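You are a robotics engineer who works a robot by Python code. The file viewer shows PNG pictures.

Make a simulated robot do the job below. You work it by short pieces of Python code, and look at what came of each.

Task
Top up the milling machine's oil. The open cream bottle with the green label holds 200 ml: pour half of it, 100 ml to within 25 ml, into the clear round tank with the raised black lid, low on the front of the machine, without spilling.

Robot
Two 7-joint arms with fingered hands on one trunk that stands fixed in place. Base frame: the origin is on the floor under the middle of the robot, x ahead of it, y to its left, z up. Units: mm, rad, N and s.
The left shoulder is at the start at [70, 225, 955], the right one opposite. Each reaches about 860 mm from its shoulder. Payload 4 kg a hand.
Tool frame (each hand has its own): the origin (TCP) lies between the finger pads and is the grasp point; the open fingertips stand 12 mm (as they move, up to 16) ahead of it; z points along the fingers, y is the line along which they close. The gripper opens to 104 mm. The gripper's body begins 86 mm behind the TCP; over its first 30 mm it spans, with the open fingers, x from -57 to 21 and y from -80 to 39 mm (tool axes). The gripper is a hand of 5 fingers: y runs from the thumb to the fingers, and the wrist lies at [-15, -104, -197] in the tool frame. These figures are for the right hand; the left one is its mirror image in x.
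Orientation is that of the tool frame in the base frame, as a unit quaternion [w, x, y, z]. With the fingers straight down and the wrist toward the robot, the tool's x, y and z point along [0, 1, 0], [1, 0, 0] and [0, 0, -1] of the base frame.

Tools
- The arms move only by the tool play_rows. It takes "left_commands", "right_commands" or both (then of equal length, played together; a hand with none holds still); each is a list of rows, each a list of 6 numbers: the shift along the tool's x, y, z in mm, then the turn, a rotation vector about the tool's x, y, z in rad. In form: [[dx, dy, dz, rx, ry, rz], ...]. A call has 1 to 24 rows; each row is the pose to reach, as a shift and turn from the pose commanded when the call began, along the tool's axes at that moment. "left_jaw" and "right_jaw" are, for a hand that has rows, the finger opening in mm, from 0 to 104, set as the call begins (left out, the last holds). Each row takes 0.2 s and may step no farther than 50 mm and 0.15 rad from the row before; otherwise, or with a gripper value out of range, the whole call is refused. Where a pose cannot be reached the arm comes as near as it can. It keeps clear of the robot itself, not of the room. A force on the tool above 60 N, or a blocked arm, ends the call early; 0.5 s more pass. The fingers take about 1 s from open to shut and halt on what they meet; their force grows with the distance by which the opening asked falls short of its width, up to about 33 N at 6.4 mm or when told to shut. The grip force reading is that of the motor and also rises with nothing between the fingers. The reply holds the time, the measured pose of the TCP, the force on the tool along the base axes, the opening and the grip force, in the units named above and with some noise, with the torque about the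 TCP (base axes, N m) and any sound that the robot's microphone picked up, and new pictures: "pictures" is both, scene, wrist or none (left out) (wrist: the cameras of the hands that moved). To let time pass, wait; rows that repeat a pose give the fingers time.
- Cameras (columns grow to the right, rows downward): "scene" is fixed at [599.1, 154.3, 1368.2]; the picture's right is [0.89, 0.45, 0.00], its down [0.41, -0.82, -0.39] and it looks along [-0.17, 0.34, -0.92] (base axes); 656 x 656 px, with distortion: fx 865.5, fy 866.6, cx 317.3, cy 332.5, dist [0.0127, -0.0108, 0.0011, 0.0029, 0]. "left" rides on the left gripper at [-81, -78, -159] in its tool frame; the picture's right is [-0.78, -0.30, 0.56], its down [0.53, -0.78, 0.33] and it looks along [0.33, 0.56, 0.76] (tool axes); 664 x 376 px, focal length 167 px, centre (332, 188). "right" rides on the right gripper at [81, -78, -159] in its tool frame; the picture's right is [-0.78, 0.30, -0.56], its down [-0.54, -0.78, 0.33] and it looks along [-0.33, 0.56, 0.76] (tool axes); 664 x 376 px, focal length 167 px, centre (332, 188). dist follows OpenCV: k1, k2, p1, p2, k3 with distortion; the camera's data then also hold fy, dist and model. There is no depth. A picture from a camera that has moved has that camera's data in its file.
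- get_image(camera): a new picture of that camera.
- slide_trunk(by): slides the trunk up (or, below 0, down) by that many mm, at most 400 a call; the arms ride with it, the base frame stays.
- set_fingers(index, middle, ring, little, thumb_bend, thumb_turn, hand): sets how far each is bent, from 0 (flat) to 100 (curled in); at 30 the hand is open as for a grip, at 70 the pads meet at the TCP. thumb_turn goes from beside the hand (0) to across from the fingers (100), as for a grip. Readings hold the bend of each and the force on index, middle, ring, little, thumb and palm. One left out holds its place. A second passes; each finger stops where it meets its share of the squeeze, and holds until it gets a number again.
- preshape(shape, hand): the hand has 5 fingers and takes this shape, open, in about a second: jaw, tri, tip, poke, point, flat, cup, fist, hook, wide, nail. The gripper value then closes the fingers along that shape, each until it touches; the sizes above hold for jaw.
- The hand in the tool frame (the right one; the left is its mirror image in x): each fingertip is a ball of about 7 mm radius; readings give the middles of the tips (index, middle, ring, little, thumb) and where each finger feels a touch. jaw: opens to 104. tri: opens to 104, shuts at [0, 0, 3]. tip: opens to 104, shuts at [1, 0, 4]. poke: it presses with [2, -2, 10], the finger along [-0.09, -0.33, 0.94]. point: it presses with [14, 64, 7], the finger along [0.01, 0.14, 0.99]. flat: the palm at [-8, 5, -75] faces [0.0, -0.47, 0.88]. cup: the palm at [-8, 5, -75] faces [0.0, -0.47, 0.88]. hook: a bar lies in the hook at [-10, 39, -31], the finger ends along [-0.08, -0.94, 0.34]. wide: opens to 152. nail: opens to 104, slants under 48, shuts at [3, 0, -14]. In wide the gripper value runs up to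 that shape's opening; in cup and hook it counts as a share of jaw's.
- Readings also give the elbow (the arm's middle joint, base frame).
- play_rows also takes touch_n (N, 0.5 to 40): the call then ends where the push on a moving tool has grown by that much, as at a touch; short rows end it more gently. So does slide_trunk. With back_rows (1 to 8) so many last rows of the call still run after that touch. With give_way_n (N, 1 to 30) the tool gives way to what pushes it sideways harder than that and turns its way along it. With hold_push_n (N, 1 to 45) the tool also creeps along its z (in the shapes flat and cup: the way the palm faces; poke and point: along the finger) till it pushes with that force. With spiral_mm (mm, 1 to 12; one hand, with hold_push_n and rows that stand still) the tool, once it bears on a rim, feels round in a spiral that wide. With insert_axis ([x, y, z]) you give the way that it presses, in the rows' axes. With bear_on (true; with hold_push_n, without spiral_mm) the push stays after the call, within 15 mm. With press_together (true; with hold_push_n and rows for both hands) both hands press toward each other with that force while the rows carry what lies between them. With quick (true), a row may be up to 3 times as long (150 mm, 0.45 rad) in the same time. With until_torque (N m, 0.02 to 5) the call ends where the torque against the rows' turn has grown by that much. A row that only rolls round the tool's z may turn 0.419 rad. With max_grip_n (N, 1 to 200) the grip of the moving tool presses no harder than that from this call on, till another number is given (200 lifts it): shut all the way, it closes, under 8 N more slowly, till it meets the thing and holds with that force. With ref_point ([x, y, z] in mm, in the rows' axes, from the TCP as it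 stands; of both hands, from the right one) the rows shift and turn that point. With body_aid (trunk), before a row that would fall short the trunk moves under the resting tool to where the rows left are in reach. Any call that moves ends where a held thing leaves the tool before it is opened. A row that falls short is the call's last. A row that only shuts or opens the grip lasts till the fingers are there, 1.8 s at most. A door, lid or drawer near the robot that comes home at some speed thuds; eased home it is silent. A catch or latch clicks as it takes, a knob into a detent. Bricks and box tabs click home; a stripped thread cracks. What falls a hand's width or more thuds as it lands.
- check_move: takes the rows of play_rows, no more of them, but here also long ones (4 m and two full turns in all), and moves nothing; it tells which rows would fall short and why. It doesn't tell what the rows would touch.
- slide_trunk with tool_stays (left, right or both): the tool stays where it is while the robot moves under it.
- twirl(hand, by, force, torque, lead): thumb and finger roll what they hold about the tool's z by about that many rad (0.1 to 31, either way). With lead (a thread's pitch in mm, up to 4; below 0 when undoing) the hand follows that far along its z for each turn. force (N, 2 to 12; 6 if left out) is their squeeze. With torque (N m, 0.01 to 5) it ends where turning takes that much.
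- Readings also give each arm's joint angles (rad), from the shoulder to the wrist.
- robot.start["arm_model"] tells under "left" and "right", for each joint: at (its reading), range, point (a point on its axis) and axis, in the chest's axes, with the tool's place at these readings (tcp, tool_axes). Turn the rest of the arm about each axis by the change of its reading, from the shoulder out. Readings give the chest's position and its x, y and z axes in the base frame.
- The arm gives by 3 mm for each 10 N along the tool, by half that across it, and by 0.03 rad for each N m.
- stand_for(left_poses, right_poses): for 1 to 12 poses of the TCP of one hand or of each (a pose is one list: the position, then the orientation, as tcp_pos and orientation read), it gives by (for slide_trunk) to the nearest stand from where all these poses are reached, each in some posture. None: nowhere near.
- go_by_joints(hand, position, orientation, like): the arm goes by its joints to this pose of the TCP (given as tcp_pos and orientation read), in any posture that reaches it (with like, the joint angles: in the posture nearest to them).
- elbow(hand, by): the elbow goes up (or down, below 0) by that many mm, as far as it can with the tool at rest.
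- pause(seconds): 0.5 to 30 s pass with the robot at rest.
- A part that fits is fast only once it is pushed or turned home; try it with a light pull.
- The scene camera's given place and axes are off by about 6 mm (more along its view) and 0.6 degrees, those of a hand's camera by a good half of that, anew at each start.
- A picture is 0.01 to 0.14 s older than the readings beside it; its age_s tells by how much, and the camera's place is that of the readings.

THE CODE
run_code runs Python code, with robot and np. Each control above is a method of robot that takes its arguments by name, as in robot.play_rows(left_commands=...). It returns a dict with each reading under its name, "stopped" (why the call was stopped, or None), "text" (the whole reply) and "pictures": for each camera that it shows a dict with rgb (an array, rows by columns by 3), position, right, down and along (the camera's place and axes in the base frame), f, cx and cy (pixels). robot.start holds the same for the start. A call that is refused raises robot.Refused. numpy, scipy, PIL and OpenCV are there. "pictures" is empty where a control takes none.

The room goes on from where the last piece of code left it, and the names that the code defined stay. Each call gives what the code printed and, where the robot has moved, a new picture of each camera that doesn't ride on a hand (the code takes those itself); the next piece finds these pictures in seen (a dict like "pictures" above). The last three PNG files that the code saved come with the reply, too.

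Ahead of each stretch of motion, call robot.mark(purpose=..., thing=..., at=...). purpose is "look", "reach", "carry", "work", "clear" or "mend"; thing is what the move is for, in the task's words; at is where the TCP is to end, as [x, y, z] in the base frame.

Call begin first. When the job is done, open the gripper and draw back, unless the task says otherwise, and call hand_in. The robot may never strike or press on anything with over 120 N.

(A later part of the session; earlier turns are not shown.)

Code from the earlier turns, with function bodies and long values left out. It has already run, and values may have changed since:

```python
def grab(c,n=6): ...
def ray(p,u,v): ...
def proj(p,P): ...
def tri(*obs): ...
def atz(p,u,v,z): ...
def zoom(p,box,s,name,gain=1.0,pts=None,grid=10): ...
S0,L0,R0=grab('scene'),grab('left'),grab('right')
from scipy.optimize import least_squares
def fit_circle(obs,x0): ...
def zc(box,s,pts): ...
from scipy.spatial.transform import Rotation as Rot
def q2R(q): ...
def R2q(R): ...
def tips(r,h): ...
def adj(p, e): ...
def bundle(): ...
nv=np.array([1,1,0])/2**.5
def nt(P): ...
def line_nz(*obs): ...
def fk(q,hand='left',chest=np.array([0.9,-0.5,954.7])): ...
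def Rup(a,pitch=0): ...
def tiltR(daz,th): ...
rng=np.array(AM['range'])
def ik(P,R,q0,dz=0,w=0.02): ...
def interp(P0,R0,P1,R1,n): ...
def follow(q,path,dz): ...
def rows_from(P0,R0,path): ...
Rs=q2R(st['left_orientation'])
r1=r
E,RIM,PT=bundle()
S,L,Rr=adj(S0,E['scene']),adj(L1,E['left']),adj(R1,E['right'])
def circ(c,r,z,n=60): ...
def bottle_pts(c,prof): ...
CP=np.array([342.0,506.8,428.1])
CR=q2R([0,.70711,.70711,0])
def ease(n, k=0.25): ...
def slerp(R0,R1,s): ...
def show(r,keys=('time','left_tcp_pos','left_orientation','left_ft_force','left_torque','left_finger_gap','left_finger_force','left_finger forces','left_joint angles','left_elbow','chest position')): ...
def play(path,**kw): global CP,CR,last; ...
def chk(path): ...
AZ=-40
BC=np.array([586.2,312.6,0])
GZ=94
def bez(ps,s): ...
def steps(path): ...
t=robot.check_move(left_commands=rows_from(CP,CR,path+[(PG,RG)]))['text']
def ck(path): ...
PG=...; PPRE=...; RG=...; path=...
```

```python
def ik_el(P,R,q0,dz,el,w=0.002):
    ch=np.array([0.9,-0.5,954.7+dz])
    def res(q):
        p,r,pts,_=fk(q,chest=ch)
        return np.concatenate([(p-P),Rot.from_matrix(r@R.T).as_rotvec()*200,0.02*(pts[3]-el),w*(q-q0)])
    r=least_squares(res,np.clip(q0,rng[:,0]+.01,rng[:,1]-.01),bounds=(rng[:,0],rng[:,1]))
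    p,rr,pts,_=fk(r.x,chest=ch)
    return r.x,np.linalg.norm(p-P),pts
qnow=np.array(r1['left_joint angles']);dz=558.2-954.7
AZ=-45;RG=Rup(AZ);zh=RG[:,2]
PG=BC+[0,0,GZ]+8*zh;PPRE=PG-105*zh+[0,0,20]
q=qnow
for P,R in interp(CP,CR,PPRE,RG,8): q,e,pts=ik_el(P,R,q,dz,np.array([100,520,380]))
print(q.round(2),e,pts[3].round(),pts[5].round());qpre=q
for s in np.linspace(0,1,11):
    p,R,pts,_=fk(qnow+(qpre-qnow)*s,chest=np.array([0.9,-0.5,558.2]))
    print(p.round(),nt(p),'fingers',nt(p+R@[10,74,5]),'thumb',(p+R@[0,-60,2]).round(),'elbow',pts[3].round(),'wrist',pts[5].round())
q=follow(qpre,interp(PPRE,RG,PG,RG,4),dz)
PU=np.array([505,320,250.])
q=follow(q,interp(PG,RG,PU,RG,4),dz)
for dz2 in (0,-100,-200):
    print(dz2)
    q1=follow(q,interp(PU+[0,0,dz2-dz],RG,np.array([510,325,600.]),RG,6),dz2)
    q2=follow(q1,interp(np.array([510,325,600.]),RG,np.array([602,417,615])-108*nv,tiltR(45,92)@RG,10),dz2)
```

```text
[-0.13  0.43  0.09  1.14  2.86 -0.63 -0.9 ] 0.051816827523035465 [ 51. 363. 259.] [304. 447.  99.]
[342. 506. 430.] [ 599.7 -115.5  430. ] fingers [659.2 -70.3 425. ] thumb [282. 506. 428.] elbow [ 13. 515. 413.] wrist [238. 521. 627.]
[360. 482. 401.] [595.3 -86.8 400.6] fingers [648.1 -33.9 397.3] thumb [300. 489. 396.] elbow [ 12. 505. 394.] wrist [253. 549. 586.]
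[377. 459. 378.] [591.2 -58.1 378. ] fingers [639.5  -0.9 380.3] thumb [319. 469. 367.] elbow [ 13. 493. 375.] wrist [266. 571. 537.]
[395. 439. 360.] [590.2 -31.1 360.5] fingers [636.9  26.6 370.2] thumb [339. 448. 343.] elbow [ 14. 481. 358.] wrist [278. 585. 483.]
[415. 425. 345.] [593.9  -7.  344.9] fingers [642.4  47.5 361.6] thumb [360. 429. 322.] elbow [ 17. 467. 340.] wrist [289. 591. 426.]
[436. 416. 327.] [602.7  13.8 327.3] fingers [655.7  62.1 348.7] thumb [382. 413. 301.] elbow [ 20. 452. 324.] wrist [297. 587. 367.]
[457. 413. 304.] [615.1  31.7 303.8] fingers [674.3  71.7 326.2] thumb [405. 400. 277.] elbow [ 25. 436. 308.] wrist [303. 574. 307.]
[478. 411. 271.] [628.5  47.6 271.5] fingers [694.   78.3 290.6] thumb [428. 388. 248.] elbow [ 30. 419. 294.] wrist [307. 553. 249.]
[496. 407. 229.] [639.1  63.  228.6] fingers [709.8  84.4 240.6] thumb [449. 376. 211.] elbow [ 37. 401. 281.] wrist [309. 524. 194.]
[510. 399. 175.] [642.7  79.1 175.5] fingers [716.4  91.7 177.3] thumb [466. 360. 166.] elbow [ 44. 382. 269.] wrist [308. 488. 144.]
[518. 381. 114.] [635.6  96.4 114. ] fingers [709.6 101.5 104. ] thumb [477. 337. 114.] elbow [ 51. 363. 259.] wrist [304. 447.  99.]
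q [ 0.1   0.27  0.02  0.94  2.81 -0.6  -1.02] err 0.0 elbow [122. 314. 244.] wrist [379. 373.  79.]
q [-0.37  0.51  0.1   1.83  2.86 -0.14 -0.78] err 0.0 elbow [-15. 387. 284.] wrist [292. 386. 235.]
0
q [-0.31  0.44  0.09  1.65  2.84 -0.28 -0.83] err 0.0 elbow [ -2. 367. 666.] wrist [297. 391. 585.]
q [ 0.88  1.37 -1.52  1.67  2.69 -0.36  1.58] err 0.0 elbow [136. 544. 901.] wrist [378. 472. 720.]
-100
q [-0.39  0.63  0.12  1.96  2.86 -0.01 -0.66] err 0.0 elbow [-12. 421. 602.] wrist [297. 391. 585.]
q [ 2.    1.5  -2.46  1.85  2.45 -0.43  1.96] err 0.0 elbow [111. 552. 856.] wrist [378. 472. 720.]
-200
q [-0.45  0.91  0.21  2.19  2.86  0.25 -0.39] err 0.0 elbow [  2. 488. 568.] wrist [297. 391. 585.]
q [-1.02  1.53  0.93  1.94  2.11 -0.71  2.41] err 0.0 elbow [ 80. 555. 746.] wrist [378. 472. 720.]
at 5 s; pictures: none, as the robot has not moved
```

```python
wrap=lambda a:(a+np.pi)%(2*np.pi)-np.pi
def postures(P,R,dz,sw=(-30,-15,0,15,30,45,60,75,90,105)):
    ch=np.array([0.9,-0.5,954.7+dz]);sh=ch+[69.9,224.8,0]
    W=P+R@[15,-104,-197];u=(W-sh);D=np.linalg.norm(u);u/=D
    dn=np.array([0,0,-1.])+np.array([-0.7,0,0]);dn-=u*(dn@u);dn/=np.linalg.norm(dn);out=np.cross(u,dn)
    if out[1]<0: out=-out
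    q=np.array([0.2,0.1,0.3,1.3,1.5,-0.8,0.])
    print(' D',round(D))
    for s in sw:
        e=dn*np.cos(np.radians(s))+out*np.sin(np.radians(s));side=np.cross(u,e)
        def res(q):
            p,r,pts,_=fk(q,chest=ch);v=pts[3]-sh;v-=u*(v@u);v/=np.linalg.norm(v)
            return np.concatenate([(p-P),Rot.from_matrix(r@R.T).as_rotvec()*200,100*(v-e)])
        r=least_squares(res,q);q=r.x
        a=wrap(q.copy())
        if a[5]>0: a[4]=wrap(a[4]+np.pi);a[5]=-a[5];a[6]=wrap(a[6]+np.pi)
        b=a.copy();b[4]=wrap(a[4]+np.pi);b[5]=-a[5];b[6]=wrap(a[6]+np.pi)
        print('  sw',s,'A',a.round(2),'B',b[4:].round(2),'elbow',fk(q,chest=ch)[2][3].round(),round(r.cost,1))
for az in (-30,-45):
    RG=Rup(az);zh=RG[:,2];PG=BC+[0,0,GZ]+8*zh
    print('az',az,'pre');postures(PG-105*zh+[0,0,20],RG,dz,(0,15,30,45,60,75))
    print('grasp');postures(PG,RG,dz,(0,15,30,45,60,75))
    print('up');postures(np.array([510,325,600.]),RG,-100,(0,15,30,45,60,75))
    print('pour');postures(np.array([602,417,615])-108*nv,tiltR(45,92)@RG,-100,(0,15,30,45,60,75))
```

```text
az -30 pre
 D 525
  sw 0 A [-0.22  0.13  0.3   1.35  2.81 -0.45 -1.08] B [-0.34  0.45  2.06] elbow [ 18. 272. 235.] 0.0
  sw 15 A [-0.25  0.28  0.09  1.35 -2.92 -0.44 -1.48] B [0.22 0.44 1.66] elbow [ 11. 318. 247.] 0.0
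  sw 30 A [-0.25  0.44 -0.11  1.35 -2.42 -0.51 -1.81] B [0.72 0.51 1.34] elbow [ 16. 363. 263.] 0.0
  sw 45 A [-0.21  0.59 -0.34  1.35 -2.06 -0.65 -2.  ] B [1.08 0.65 1.15] elbow [ 31. 404. 283.] 0.0
  sw 60 A [-0.12  0.73 -0.61  1.35 -1.8  -0.8  -2.09] B [1.35 0.8  1.06] elbow [ 58. 437. 306.] 0.0
  sw 75 A [ 0.04  0.85 -0.93  1.35 -1.58 -0.97 -2.11] B [1.56 0.97 1.03] elbow [ 92. 461. 329.] 0.0
grasp
 D 573
  sw 0 A [ 0.04  0.11  0.14  1.06  3.09 -0.45 -1.42] B [-0.05  0.45  1.72] elbow [105. 263. 232.] 0.0
  sw 15 A [ 0.04  0.24 -0.09  1.06 -2.7  -0.48 -1.72] B [0.44 0.48 1.42] elbow [104. 300. 238.] 0.0
  sw 30 A [ 0.07  0.36 -0.33  1.06 -2.29 -0.56 -1.94] B [0.85 0.56 1.2 ] elbow [111. 335. 249.] 0.0
  sw 45 A [ 0.13  0.48 -0.58  1.06 -1.97 -0.68 -2.06] B [1.18 0.68 1.08] elbow [126. 366. 265.] 0.0
  sw 60 A [ 0.23  0.57 -0.86  1.06 -1.7  -0.81 -2.11] B [1.44 0.81 1.03] elbow [148. 391. 283.] 0.0
  sw 75 A [ 0.36  0.64 -1.16  1.06 -1.48 -0.95 -2.12] B [1.66 0.95 1.02] elbow [175. 407. 303.] 0.0
up
 D 363
  sw 0 A [-0.31  0.1   0.3   2.07  0.62 -0.24  1.15] B [-2.53  0.24 -1.99] elbow [-12. 262. 537.] 0.0
  sw 15 A [-0.36  0.31  0.17  2.07 -0.33 -0.2   2.24] B [ 2.81  0.2  -0.9 ] elbow [-22. 328. 555.] 0.0
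  sw 30 A [-0.39  0.53  0.03  2.07 -0.9  -0.34  2.96] B [ 2.24  0.34 -0.19] elbow [-18. 390. 583.] 0.0
  sw 45 A [-0.38  0.74 -0.12  2.07 -1.05 -0.54 -3.02] B [2.09 0.54 0.12] elbow [ -0. 446. 620.] 0.0
  sw 60 A [-0.3   0.96 -0.32  2.07 -1.08 -0.74 -2.84] B [2.06 0.74 0.31] elbow [ 31. 490. 663.] 0.0
  sw 75 A [-0.1   1.15 -0.64  2.07 -1.06 -0.94 -2.69] B [2.09 0.94 0.46] elbow [ 72. 521. 709.] 0.0
pour
 D 411
  sw 0 A [ 0.26  0.49  0.38  1.88  1.03 -1.85  2.44] B [-2.11  1.85 -0.71] elbow [163. 386. 581.] 0.0
  sw 15 A [ 0.18  0.68  0.26  1.88  1.2  -1.65  2.53] B [-1.94  1.65 -0.61] elbow [136. 437. 610.] 0.0
  sw 30 A [ 0.13  0.88  0.13  1.88  1.34 -1.45  2.6 ] B [-1.8   1.45 -0.55] elbow [117. 481. 652.] 0.0
  sw 45 A [ 0.1   1.09 -0.01  1.88  1.48 -1.23  2.63] B [-1.66  1.23 -0.51] elbow [106. 517. 705.] 0.0
  sw 60 A [ 0.17  1.29 -0.24  1.88  1.63 -1.02  2.64] B [-1.52  1.02 -0.51] elbow [106. 540. 764.] 0.0
  sw 75 A [ 0.82  1.47 -1.04  1.88  1.8  -0.8   2.6 ] B [-1.34  0.8  -0.55] elbow [116. 551. 827.] 0.0
az -45 pre
 D 561
  sw 0 A [-0.08  0.24  0.39  1.14  2.34 -0.74 -0.63] B [-0.8   0.74  2.51] elbow [ 63. 311. 239.] 0.0
  sw 15 A [-0.12  0.37  0.18  1.14  2.7  -0.65 -0.81] B [-0.44  0.65  2.33] elbow [ 53. 348. 252.] 0.0
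  sw 30 A [-0.13  0.51 -0.04  1.14  3.11 -0.62 -1.05] B [-0.03  0.62  2.09] elbow [ 52. 384. 270.] 0.0
  sw 45 A [-0.11  0.64 -0.28  1.14 -2.76 -0.64 -1.29] B [0.38 0.64 1.85] elbow [ 61. 418. 290.] 0.0
  sw 60 A [-0.03  0.77 -0.55  1.14 -2.39 -0.72 -1.49] B [0.75 0.72 1.66] elbow [ 79. 446. 313.] 0.0
  sw 75 A [ 0.1   0.87 -0.87  1.14 -2.08 -0.84 -1.61] B [1.06 0.84 1.53] elbow [105. 467. 336.] 0.0
grasp
 D 589
  sw 0 A [ 0.11  0.18  0.21  0.94  2.51 -0.64 -0.87] B [-0.63  0.64  2.27] elbow [126. 289. 239.] 0.0
  sw 15 A [ 0.1   0.3  -0.03  0.94  2.9  -0.59 -1.06] B [-0.24  0.59  2.08] elbow [122. 321. 246.] 0.0
  sw 30 A [ 0.12  0.41 -0.27  0.94 -2.97 -0.58 -1.29] B [0.17 0.58 1.86] elbow [126. 351. 258.] 0.0
  sw 45 A [ 0.17  0.52 -0.53  0.94 -2.57 -0.63 -1.49] B [0.57 0.63 1.66] elbow [136. 379. 274.] 0.0
  sw 60 A [ 0.25  0.61 -0.81  0.94 -2.23 -0.71 -1.63] B [0.91 0.71 1.51] elbow [154. 401. 291.] 0.0
  sw 75 A [ 0.37  0.67 -1.11  0.94 -1.93 -0.82 -1.72] B [1.21 0.82 1.43] elbow [176. 416. 311.] 0.0
up
 D 389
  sw 0 A [-0.25  0.17  0.42  1.96  1.42 -0.51  0.46] B [-1.72  0.51 -2.68] elbow [  7. 288. 537.] 0.0
  sw 15 A [-0.33  0.37  0.29  1.96  1.5  -0.29  0.52] B [-1.64  0.29 -2.62] elbow [-10. 348. 559.] 0.0
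  sw 30 A [-0.38  0.57  0.16  1.96  1.63 -0.06  0.53] B [-1.51  0.06 -2.61] elbow [-14. 406. 592.] 0.0
  sw 45 A [-0.41  0.78  0.02  1.96 -1.55 -0.16 -2.43] B [1.59 0.16 0.71] elbow [ -3. 458. 632.] 0.0
  sw 60 A [-0.38  0.99 -0.16  1.96 -1.47 -0.38 -2.38] B [1.68 0.38 0.76] elbow [ 21. 499. 678.] 0.0
  sw 75 A [-0.25  1.2  -0.43  1.96 -1.39 -0.61 -2.32] B [1.75 0.61 0.83] elbow [ 57. 528. 726.] 0.0
pour
 D 417
  sw 0 A [ 0.12  0.46  0.47  1.85  1.23 -1.61  2.32] B [-1.91  1.61 -0.82] elbow [123. 380. 568.] 0.0
  sw 15 A [ 0.03  0.65  0.35  1.85  1.37 -1.4   2.38] B [-1.77  1.4  -0.76] elbow [ 96. 430. 597.] 0.0
  sw 30 A [-0.05  0.84  0.24  1.85  1.52 -1.19  2.41] B [-1.63  1.19 -0.74] elbow [ 78. 474. 639.] 0.0
  sw 45 A [-0.12  1.04  0.12  1.85  1.67 -0.97  2.4 ] B [-1.47  0.97 -0.74] elbow [ 71. 511. 690.] 0.0
  sw 60 A [-0.14  1.25 -0.02  1.85  1.85 -0.76  2.35] B [-1.29  0.76 -0.79] elbow [ 76. 537. 748.] 0.0
  sw 75 A [ 0.03  1.45 -0.35  1.85  2.11 -0.56  2.21] B [-1.03  0.56 -0.93] elbow [ 91. 551. 808.] 0.0
at 5 s; pictures: none, as the robot has not moved
```

```python
for az in (-60,):
    RG=Rup(az);zh=RG[:,2];PG=BC+[0,0,GZ]+8*zh
    print('az',az,'pre');postures(PG-105*zh+[0,0,20],RG,dz,(-15,0,15,30))
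    print('grasp');postures(PG,RG,dz,(-15,0,15,30))
    print('mid');postures(np.array([485,325,300.]),RG,dz,(-15,0,15,30))
    print('up');postures(np.array([490,325,560.]),tiltR(45,20)@RG,dz,(-15,0,15,30))
for az in (-60,-70,-82):
    print('pour',az);postures(np.array([602,417,615])-108*nv,tiltR(45,92)@Rup(az),dz,(-15,0,15,30,45,60))
for az,az2 in ((-60,-60),(-60,-70),(-60,-80),(-65,-65),(-70,-70)):
    RG=Rup(az);zh=RG[:,2];PG=BC+[0,0,GZ]+8*zh;PPRE=PG-100*zh+[0,0,20]
    path=[(bez([CP,PPRE-30*zh+[0,0,90],PPRE],s),slerp(CR,RG,s)) for s in ease(8)]
    path+=[(PG,RG),(PG+[-10,0,40],RG),(np.array([485,325,300.]),RG),(np.array([490,325,560.]),tiltR(45,20)@Rup(az2))]
    path+=[(np.array([602,417,615])-108*nv,tiltR(45,th)@Rup(az2)) for th in (70,90,100)]
    print(az,az2,ck(path))
```

```text
az -60 pre
 D 611
  sw -15 A [ 0.21  0.31  0.61  0.75  1.93 -1.18 -0.51] B [-1.21  1.18  2.63] elbow [151. 336. 257.] 0.0
  sw 0 A [ 0.16  0.39  0.38  0.75  2.19 -1.09 -0.56] B [-0.95  1.09  2.58] elbow [137. 357. 263.] 0.0
  sw 15 A [ 0.13  0.48  0.14  0.75  2.47 -1.02 -0.64] B [-0.67  1.02  2.5 ] elbow [129. 379. 272.] 0.0
  sw 30 A [ 0.13  0.57 -0.1   0.75  2.77 -0.97 -0.74] B [-0.37  0.97  2.4 ] elbow [127. 401. 285.] 0.0
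grasp
 D 616
  sw -15 A [ 0.29  0.19  0.47  0.69  1.98 -1.02 -0.64] B [-1.16  1.02  2.5 ] elbow [179. 296. 254.] 0.0
  sw 0 A [ 0.26  0.27  0.23  0.69  2.26 -0.95 -0.7 ] B [-0.88  0.95  2.45] elbow [170. 317. 257.] 0.0
  sw 15 A [ 0.25  0.36 -0.02  0.69  2.56 -0.88 -0.78] B [-0.59  0.88  2.36] elbow [166. 340. 263.] 0.0
  sw 30 A [ 0.26  0.44 -0.27  0.69  2.87 -0.85 -0.89] B [-0.27  0.85  2.25] elbow [167. 361. 273.] 0.0
mid
 D 417
  sw -15 A [-0.11  0.07  0.67  1.85  1.56 -1.05  0.28] B [-1.59  1.05 -2.86] elbow [ 51. 260. 230.] 0.0
  sw 0 A [-0.22  0.24  0.52  1.85  1.71 -0.84  0.26] B [-1.43  0.84 -2.88] elbow [ 17. 312. 244.] 0.0
  sw 15 A [-0.32  0.42  0.39  1.85  1.92 -0.63  0.18] B [-1.22  0.63 -2.96] elbow [ -5. 366. 269.] 0.0
  sw 30 A [-0.39  0.61  0.26  1.85  2.25 -0.44 -0.03] B [-0.89  0.44  3.12] elbow [-13. 418. 304.] 0.0
up
 D 316
  sw -15 A [ 0.28  0.48  0.64  2.24  1.23 -1.39  1.61] B [-1.91  1.39 -1.53] elbow [166. 388. 287.] 0.0
  sw 0 A [ 0.13  0.67  0.6   2.24  1.31 -1.16  1.68] B [-1.83  1.16 -1.46] elbow [119. 438. 310.] 0.0
  sw 15 A [-0.05  0.86  0.6   2.24  1.38 -0.92  1.75] B [-1.76  0.92 -1.39] elbow [ 76. 481. 350.] 0.0
  sw 30 A [-0.28  1.04  0.66  2.24  1.44 -0.68  1.8 ] B [-1.7   0.68 -1.34] elbow [ 42. 516. 405.] 0.0
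pour -60
 D 406
  sw -15 A [ 0.68  0.74  0.4   1.9   1.55 -1.71  2.86] B [-1.59  1.71 -0.28] elbow [234. 453. 384.] 0.0
  sw 0 A [ 0.57  0.93  0.32  1.9   1.69 -1.5   2.85] B [-1.45  1.5  -0.29] elbow [190. 493. 407.] 0.0
  sw 15 A [ 0.45  1.13  0.26  1.9   1.85 -1.28  2.81] B [-1.3   1.28 -0.33] elbow [147. 525. 445.] 0.0
  sw 30 A [ 0.3   1.33  0.25  1.9   2.02 -1.08  2.72] B [-1.12  1.08 -0.42] elbow [111. 546. 494.] 0.0
  sw 45 A [-0.47  1.52  0.85  1.9   2.25 -0.89  2.58] B [-0.9   0.89 -0.56] elbow [ 82. 555. 551.] 0.0
  sw 60 A [-2.65  1.4   2.86  1.9   2.54 -0.74  2.36] B [-0.6   0.74 -0.78] elbow [ 63. 550. 613.] 0.0
pour -70
 D 396
  sw -15 A [ 0.56  0.67  0.49  1.94  1.58 -1.56  2.79] B [-1.56  1.56 -0.35] elbow [220. 437. 353.] 0.0
  sw 0 A [ 0.43  0.86  0.42  1.94  1.72 -1.34  2.78] B [-1.42  1.34 -0.36] elbow [175. 479. 376.] 0.0
  sw 15 A [ 0.29  1.05  0.37  1.94  1.88 -1.13  2.72] B [-1.26  1.13 -0.42] elbow [134. 515. 413.] 0.0
  sw 30 A [ 0.1   1.25  0.39  1.94  2.07 -0.92  2.62] B [-1.07  0.92 -0.52] elbow [ 99. 540. 463.] 0.0
  sw 45 A [-0.38  1.43  0.7   1.94  2.33 -0.74  2.45] B [-0.81  0.74 -0.69] elbow [ 73. 553. 522.] 0.0
  sw 60 A [-2.19  1.45  2.35  1.94  2.69 -0.61  2.16] B [-0.45  0.61 -0.98] elbow [ 57. 553. 586.] 0.0
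pour -82
 D 389
  sw -15 A [ 0.45  0.57  0.55  1.97  1.63 -1.39  2.69] B [-1.52  1.39 -0.45] elbow [205. 410. 320.] 0.0
  sw 0 A [ 0.32  0.75  0.47  1.97  1.77 -1.17  2.66] B [-1.37  1.17 -0.48] elbow [162. 456. 341.] 0.0
  sw 15 A [ 0.18  0.94  0.42  1.97  1.94 -0.95  2.59] B [-1.2   0.95 -0.56] elbow [123. 496. 378.] 0.0
  sw 30 A [ 0.02  1.14  0.41  1.97  2.17 -0.75  2.45] B [-0.97  0.75 -0.69] elbow [ 91. 527. 427.] 0.0
  sw 45 A [-0.27  1.33  0.53  1.97  2.5  -0.59  2.2 ] B [-0.64  0.59 -0.94] elbow [ 69. 547. 487.] 0.0
  sw 60 A [-1.32  1.47  1.41  1.97  2.98 -0.5   1.8 ] B [-0.16  0.5  -1.34] elbow [ 57. 554. 552.] 0.0
-60 -60 every row is in reach
-60 -70 every row is in reach
-60 -80 every row is in reach
-65 -65 every row is in reach
-70 -70 every row is in reach
at 5 s; pictures: scene
```

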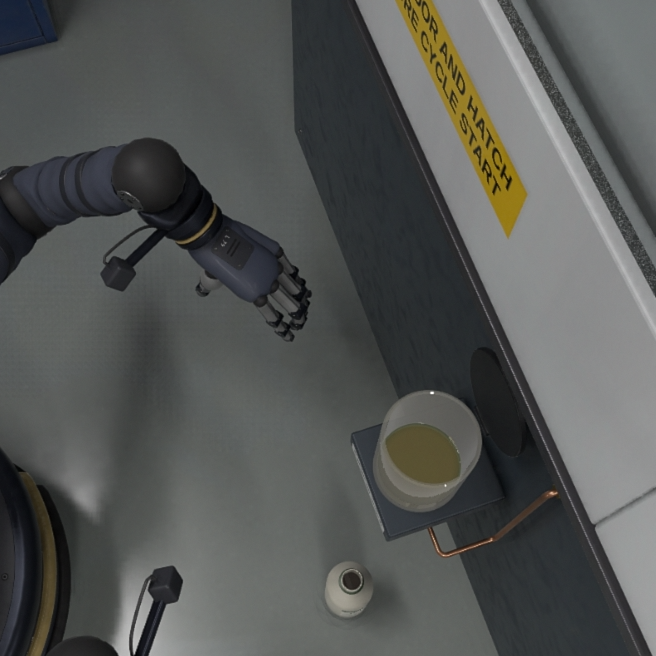

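```python
AZ=-60;RG=Rup(AZ);zh=RG[:,2];PG=BC+[0,0,GZ]+8*zh;PPRE=PG-100*zh+[0,0,20]
path=[(bez([CP,PPRE-30*zh+[0,0,90],PPRE],s),slerp(CR,RG,s)) for s in ease(18)]
for P,R in path[::3]: print(nt(P),nt(P+R@[10,74,0]),nt(P+R@[-81,-78,-159]))
t=ck(path+[(PG,RG)]);print(steps(path),t)
if t.startswith('every row'):
    robot.mark(purpose="reach",thing="the open cream bottle with the green label",at=[float(v) for v in PG.round()])
    r=play(path);show(r);print(CP,R2q(CR));r2=r
    S2,L2,R2=grab('scene'),grab('left'),grab('right')
    zoom(L2,(0,0,664,376),2,'a.png',1.4,grid=40)
    zoom(R2,(0,0,664,376),2,'b.png',1.4,grid=40)
```

```text
[ 601.3 -113.3  424.4] [660.9 -68.3 424.5] [ 489.9 -112.7  584.1]
[616.6 -68.6 371.2] [678.4 -26.7 372.7] [520.8 -90.6 539.3]
[638.1  -1.3 286.8] [703.8  34.1 288.9] [568.1 -67.4 456.1]
[652.5  50.4 214.8] [721.3  79.3 214.8] [603.  -59.8 367.5]
[659.4  86.1 156.1] [730.3 109.2 151.7] [622.4 -62.3 276.6]
[659.8 102.5 120. ] [731.3 122.2 111. ] [625.7 -67.9 207.8]
(38.3, 0.121) every row is in reach
stopped None
time: 9.3
left_tcp_pos: [539.8, 390.0, 114.3]
left_orientation: [0.613, 0.355, 0.611, -0.353]
left_ft_force: [0.2, -0.4, 0.2]
left_torque: [0.02, -0.01, 0.0]
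left_finger_gap: 103.7
left_finger_force: 0.1
left_shape: jaw
left_bend: [30.0, 30.0, 30.0, 30.0, 30.0, 97.0]
left_finger forces: [0.0, 0.1, 0.0, 0.1, 0.1, 0.0]
left_fingertips: [[-6.1, 57.2, 2.4], [11.2, 58.7, 3.3], [28.2, 60.2, 0.2], [42.9, 57.0, -19.8], [-0.3, -58.6, 1.6]]
left_joint angles: [0.202, 0.297, 0.599, 0.777, 1.922, -1.168, -0.501]
left_elbow: [147.4, 330.2, 251.9]
left joints allow a turn about the tool's z of: [0.349, -2.094]
trunk travel left (down, up): [-50.0, 890.0]
chest position: [0.5, 1.3, 555.1]
[540.2        392.27433715 114.        ] [0.6123724356957946, 0.35355339059327373, 0.6123724356957945, -0.35355339059327373]
at 9 s; pictures: scene, a.png, b.png
```

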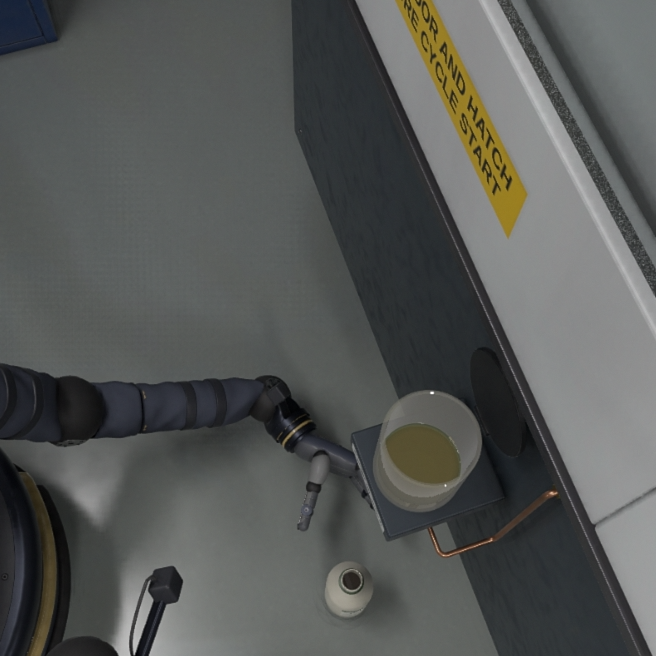

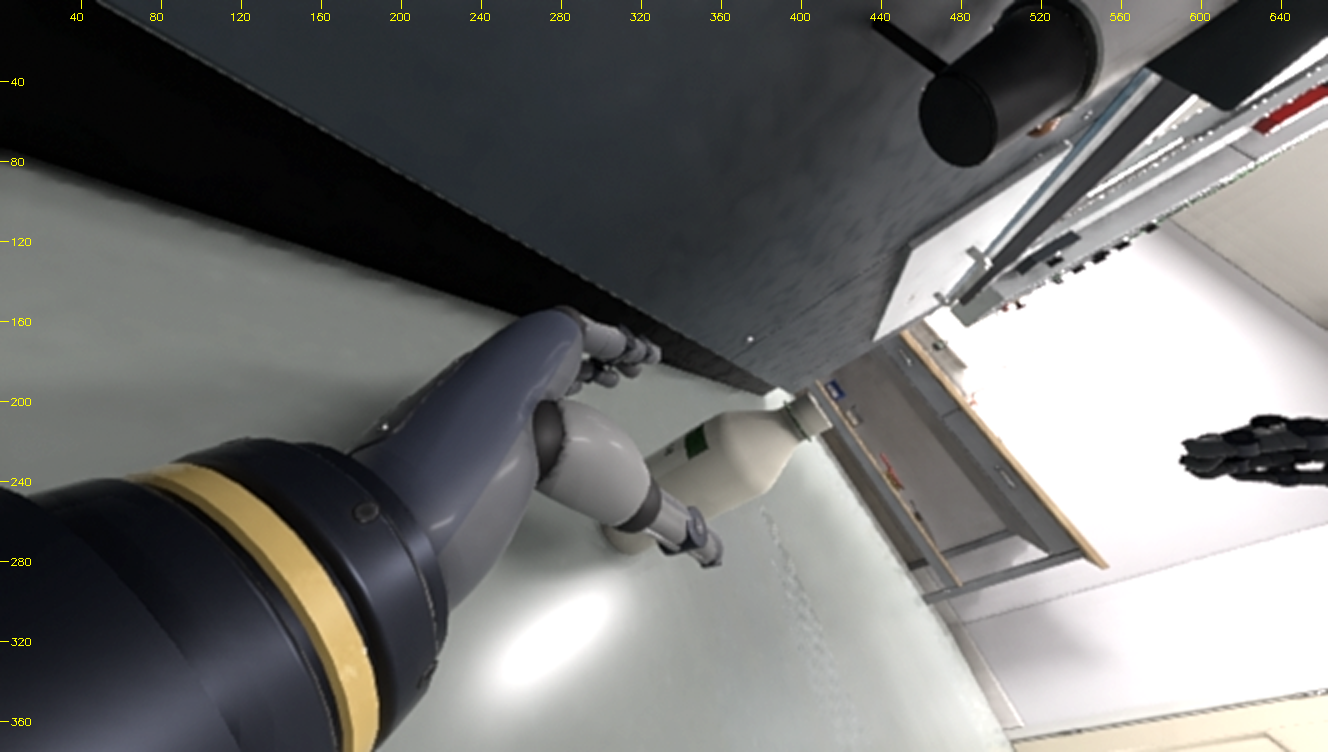

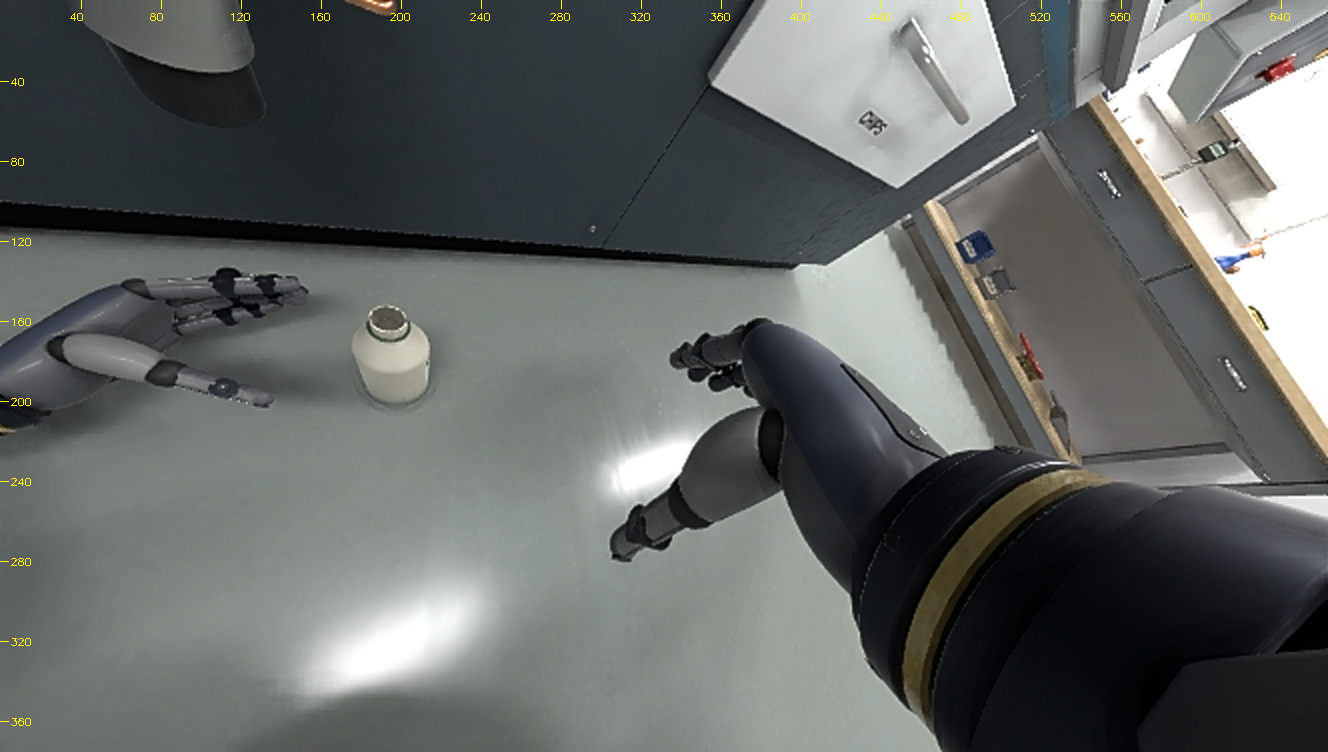

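```python
L,Rr=adj(L2,E['left']),adj(R2,E['right'])
prof=[(32.5,0),(32.5,128),(14.5,172),(14.5,190)]
T2=tips(r2,'left')
zoom(L2,(290,175,430,290),8,'a.png',1.3,pts=proj(L,bottle_pts(BC,prof)))
zoom(R2,(90,120,230,215),8,'b.png',1.4,pts=np.concatenate([proj(Rr,bottle_pts(BC,prof)),proj(Rr,T2)]))
zoom(S2,(280,470,400,630),6,'c.png',1.6,pts=np.concatenate([proj(S,bottle_pts(BC,prof)),proj(S,T2)]))
```

```text
at 9 s; pictures: a.png, b.png, c.png
```

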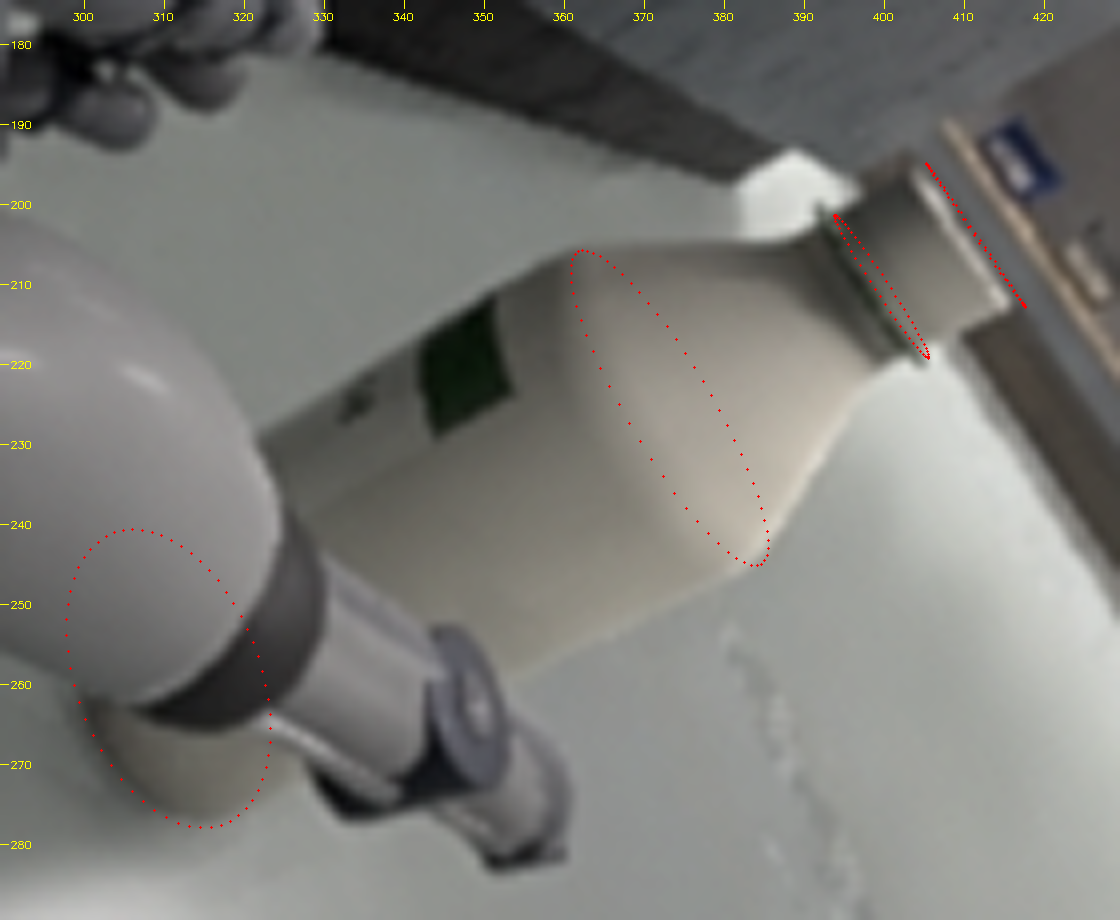

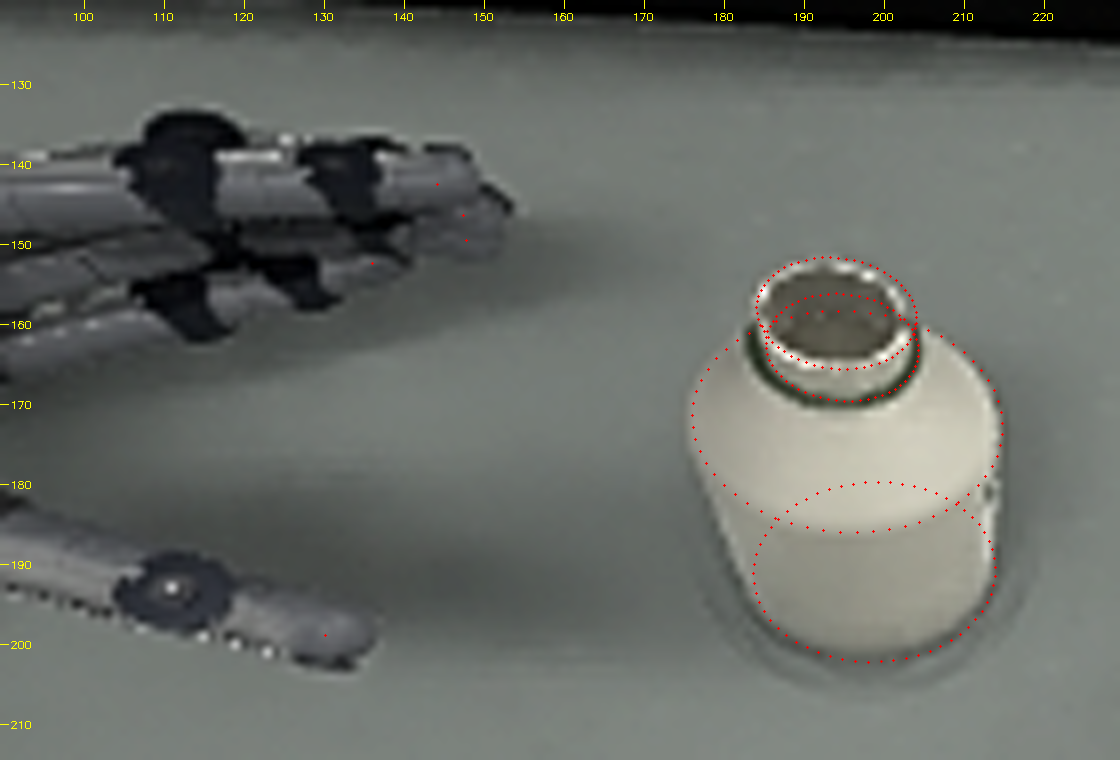

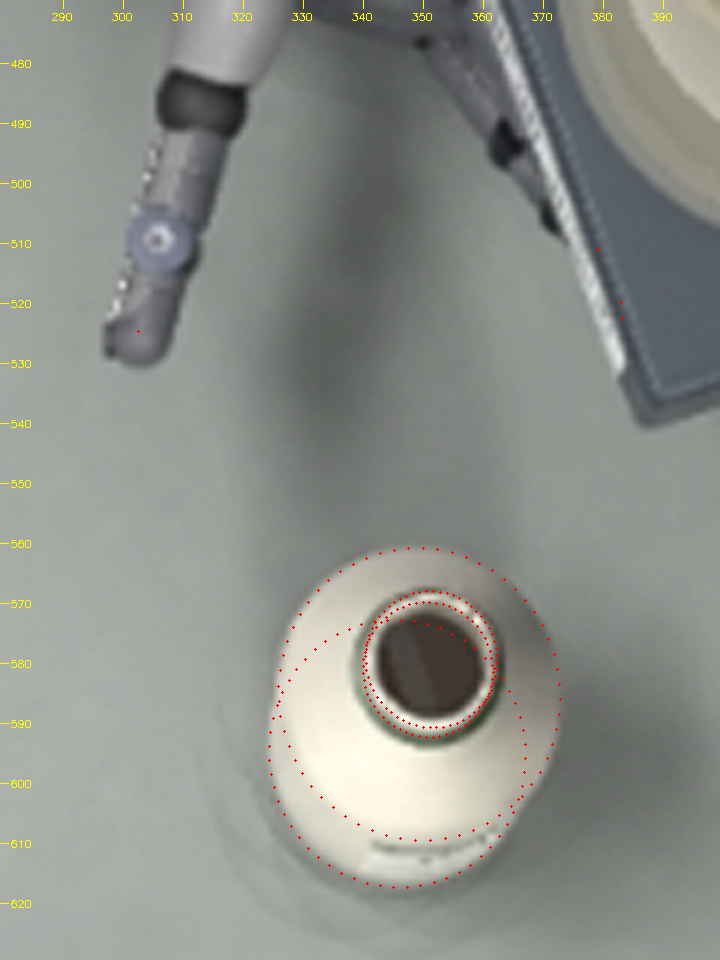

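```python
print('TCP from camera mean',(L2['position']-CR@np.array([-81,-78,-159])).round(1),'L0',(L0['position']-Rs@np.array([-81,-78,-159])).round(1))
PGc=PG+[0.3,1.5,0]
path=[(bez([CP,PGc-45*zh,PGc],s),RG) for s in ease(7,0.35)]
print(steps(path),ck(path))
r=play(path,left_jaw=92);show(r)
if not r['stopped']:
    r=play([(CP,CR)]*2,left_jaw=0,max_grip_n=22);show(r);r3=r
    S3,L3,R3=grab('scene'),grab('left'),grab('right')
    L,Rr=adj(L3,E['left']),adj(R3,E['right'])
    prof=[(32.5,0),(32.5,127),(14.5,170),(14.5,188)]
    zoom(L3,(260,140,480,310),5,'a.png',1.3,pts=proj(L,bottle_pts(BC,prof)))
    zoom(R3,(110,130,250,225),8,'b.png',1.4,pts=proj(Rr,bottle_pts(BC,prof)))
    zoom(S3,(290,500,410,640),7,'c.png',1.6,pts=proj(S,bottle_pts(BC,prof)))
```

```text
TCP from camera mean [539.7 390.4 112.9] L0 [340.8 506.7 826.8]
(22.5, 0.0) every row is in reach
stopped None
time: 11.1
left_tcp_pos: [588.4, 307.8, 92.3]
left_orientation: [0.611, 0.357, 0.611, -0.354]
left_ft_force: [1.4, -0.4, -0.6]
left_torque: [0.01, -0.01, 0.01]
left_finger_gap: 91.3
left_finger_force: 0.1
left_shape: jaw
left_bend: [35.0, 35.0, 35.0, 34.0, 35.0, 98.0]
left_finger forces: [0.1, 0.0, 0.0, 0.0, 0.0, 0.1]
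left_fingertips: [[-6.1, 52.9, 3.5], [11.4, 53.2, 3.7], [26.6, 53.6, 0.0], [43.6, 54.4, -16.9], [0.5, -53.7, 2.9]]
left_joint angles: [0.298, 0.161, 0.56, 0.712, 1.869, -1.058, -0.613]
left_elbow: [181.7, 288.5, 251.2]
left joints allow a turn about the tool's z of: [0.175, 0.0]
trunk travel left (down, up): [-50.0, 890.0]
chest position: [0.5, 1.3, 555.1]
stopped None
time: 13.0
left_tcp_pos: [588.4, 307.8, 92.5]
left_orientation: [0.611, 0.357, 0.611, -0.354]
left_ft_force: [0.6, -0.4, 0.3]
left_mean force: [0.27, 0.03, 0.13]
left_torque: [0.04, 0.0, 0.02]
left_finger_gap: 54.9
left_finger_force: 22.0
left_shape: jaw
left_bend: [49.0, 49.0, 48.0, 49.0, 49.0, 100.0]
left_finger forces: [5.1, 2.9, 0.8, 0.7, 10.1, 0.0]
left_fingertips: [[-5.9, 34.0, 3.6], [11.1, 34.4, 3.6], [26.4, 37.3, -0.1], [43.1, 37.4, -12.0], [-0.6, -36.0, 3.1]]
left_touch: [[-6.0, 32.4, -2.0], [11.1, 30.0, 0.7], [26.6, 30.5, -2.3], [42.3, 31.4, -12.2], [0.6, -31.4, 1.7]]
left_joint angles: [0.298, 0.161, 0.56, 0.712, 1.869, -1.059, -0.613]
left_elbow: [181.7, 288.5, 251.2]
left joints allow a turn about the tool's z of: [0.175, 0.0]
trunk travel left (down, up): [-50.0, 890.0]
chest position: [0.5, 1.3, 555.1]
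at 13 s; pictures: scene, a.png, b.png, c.png
```

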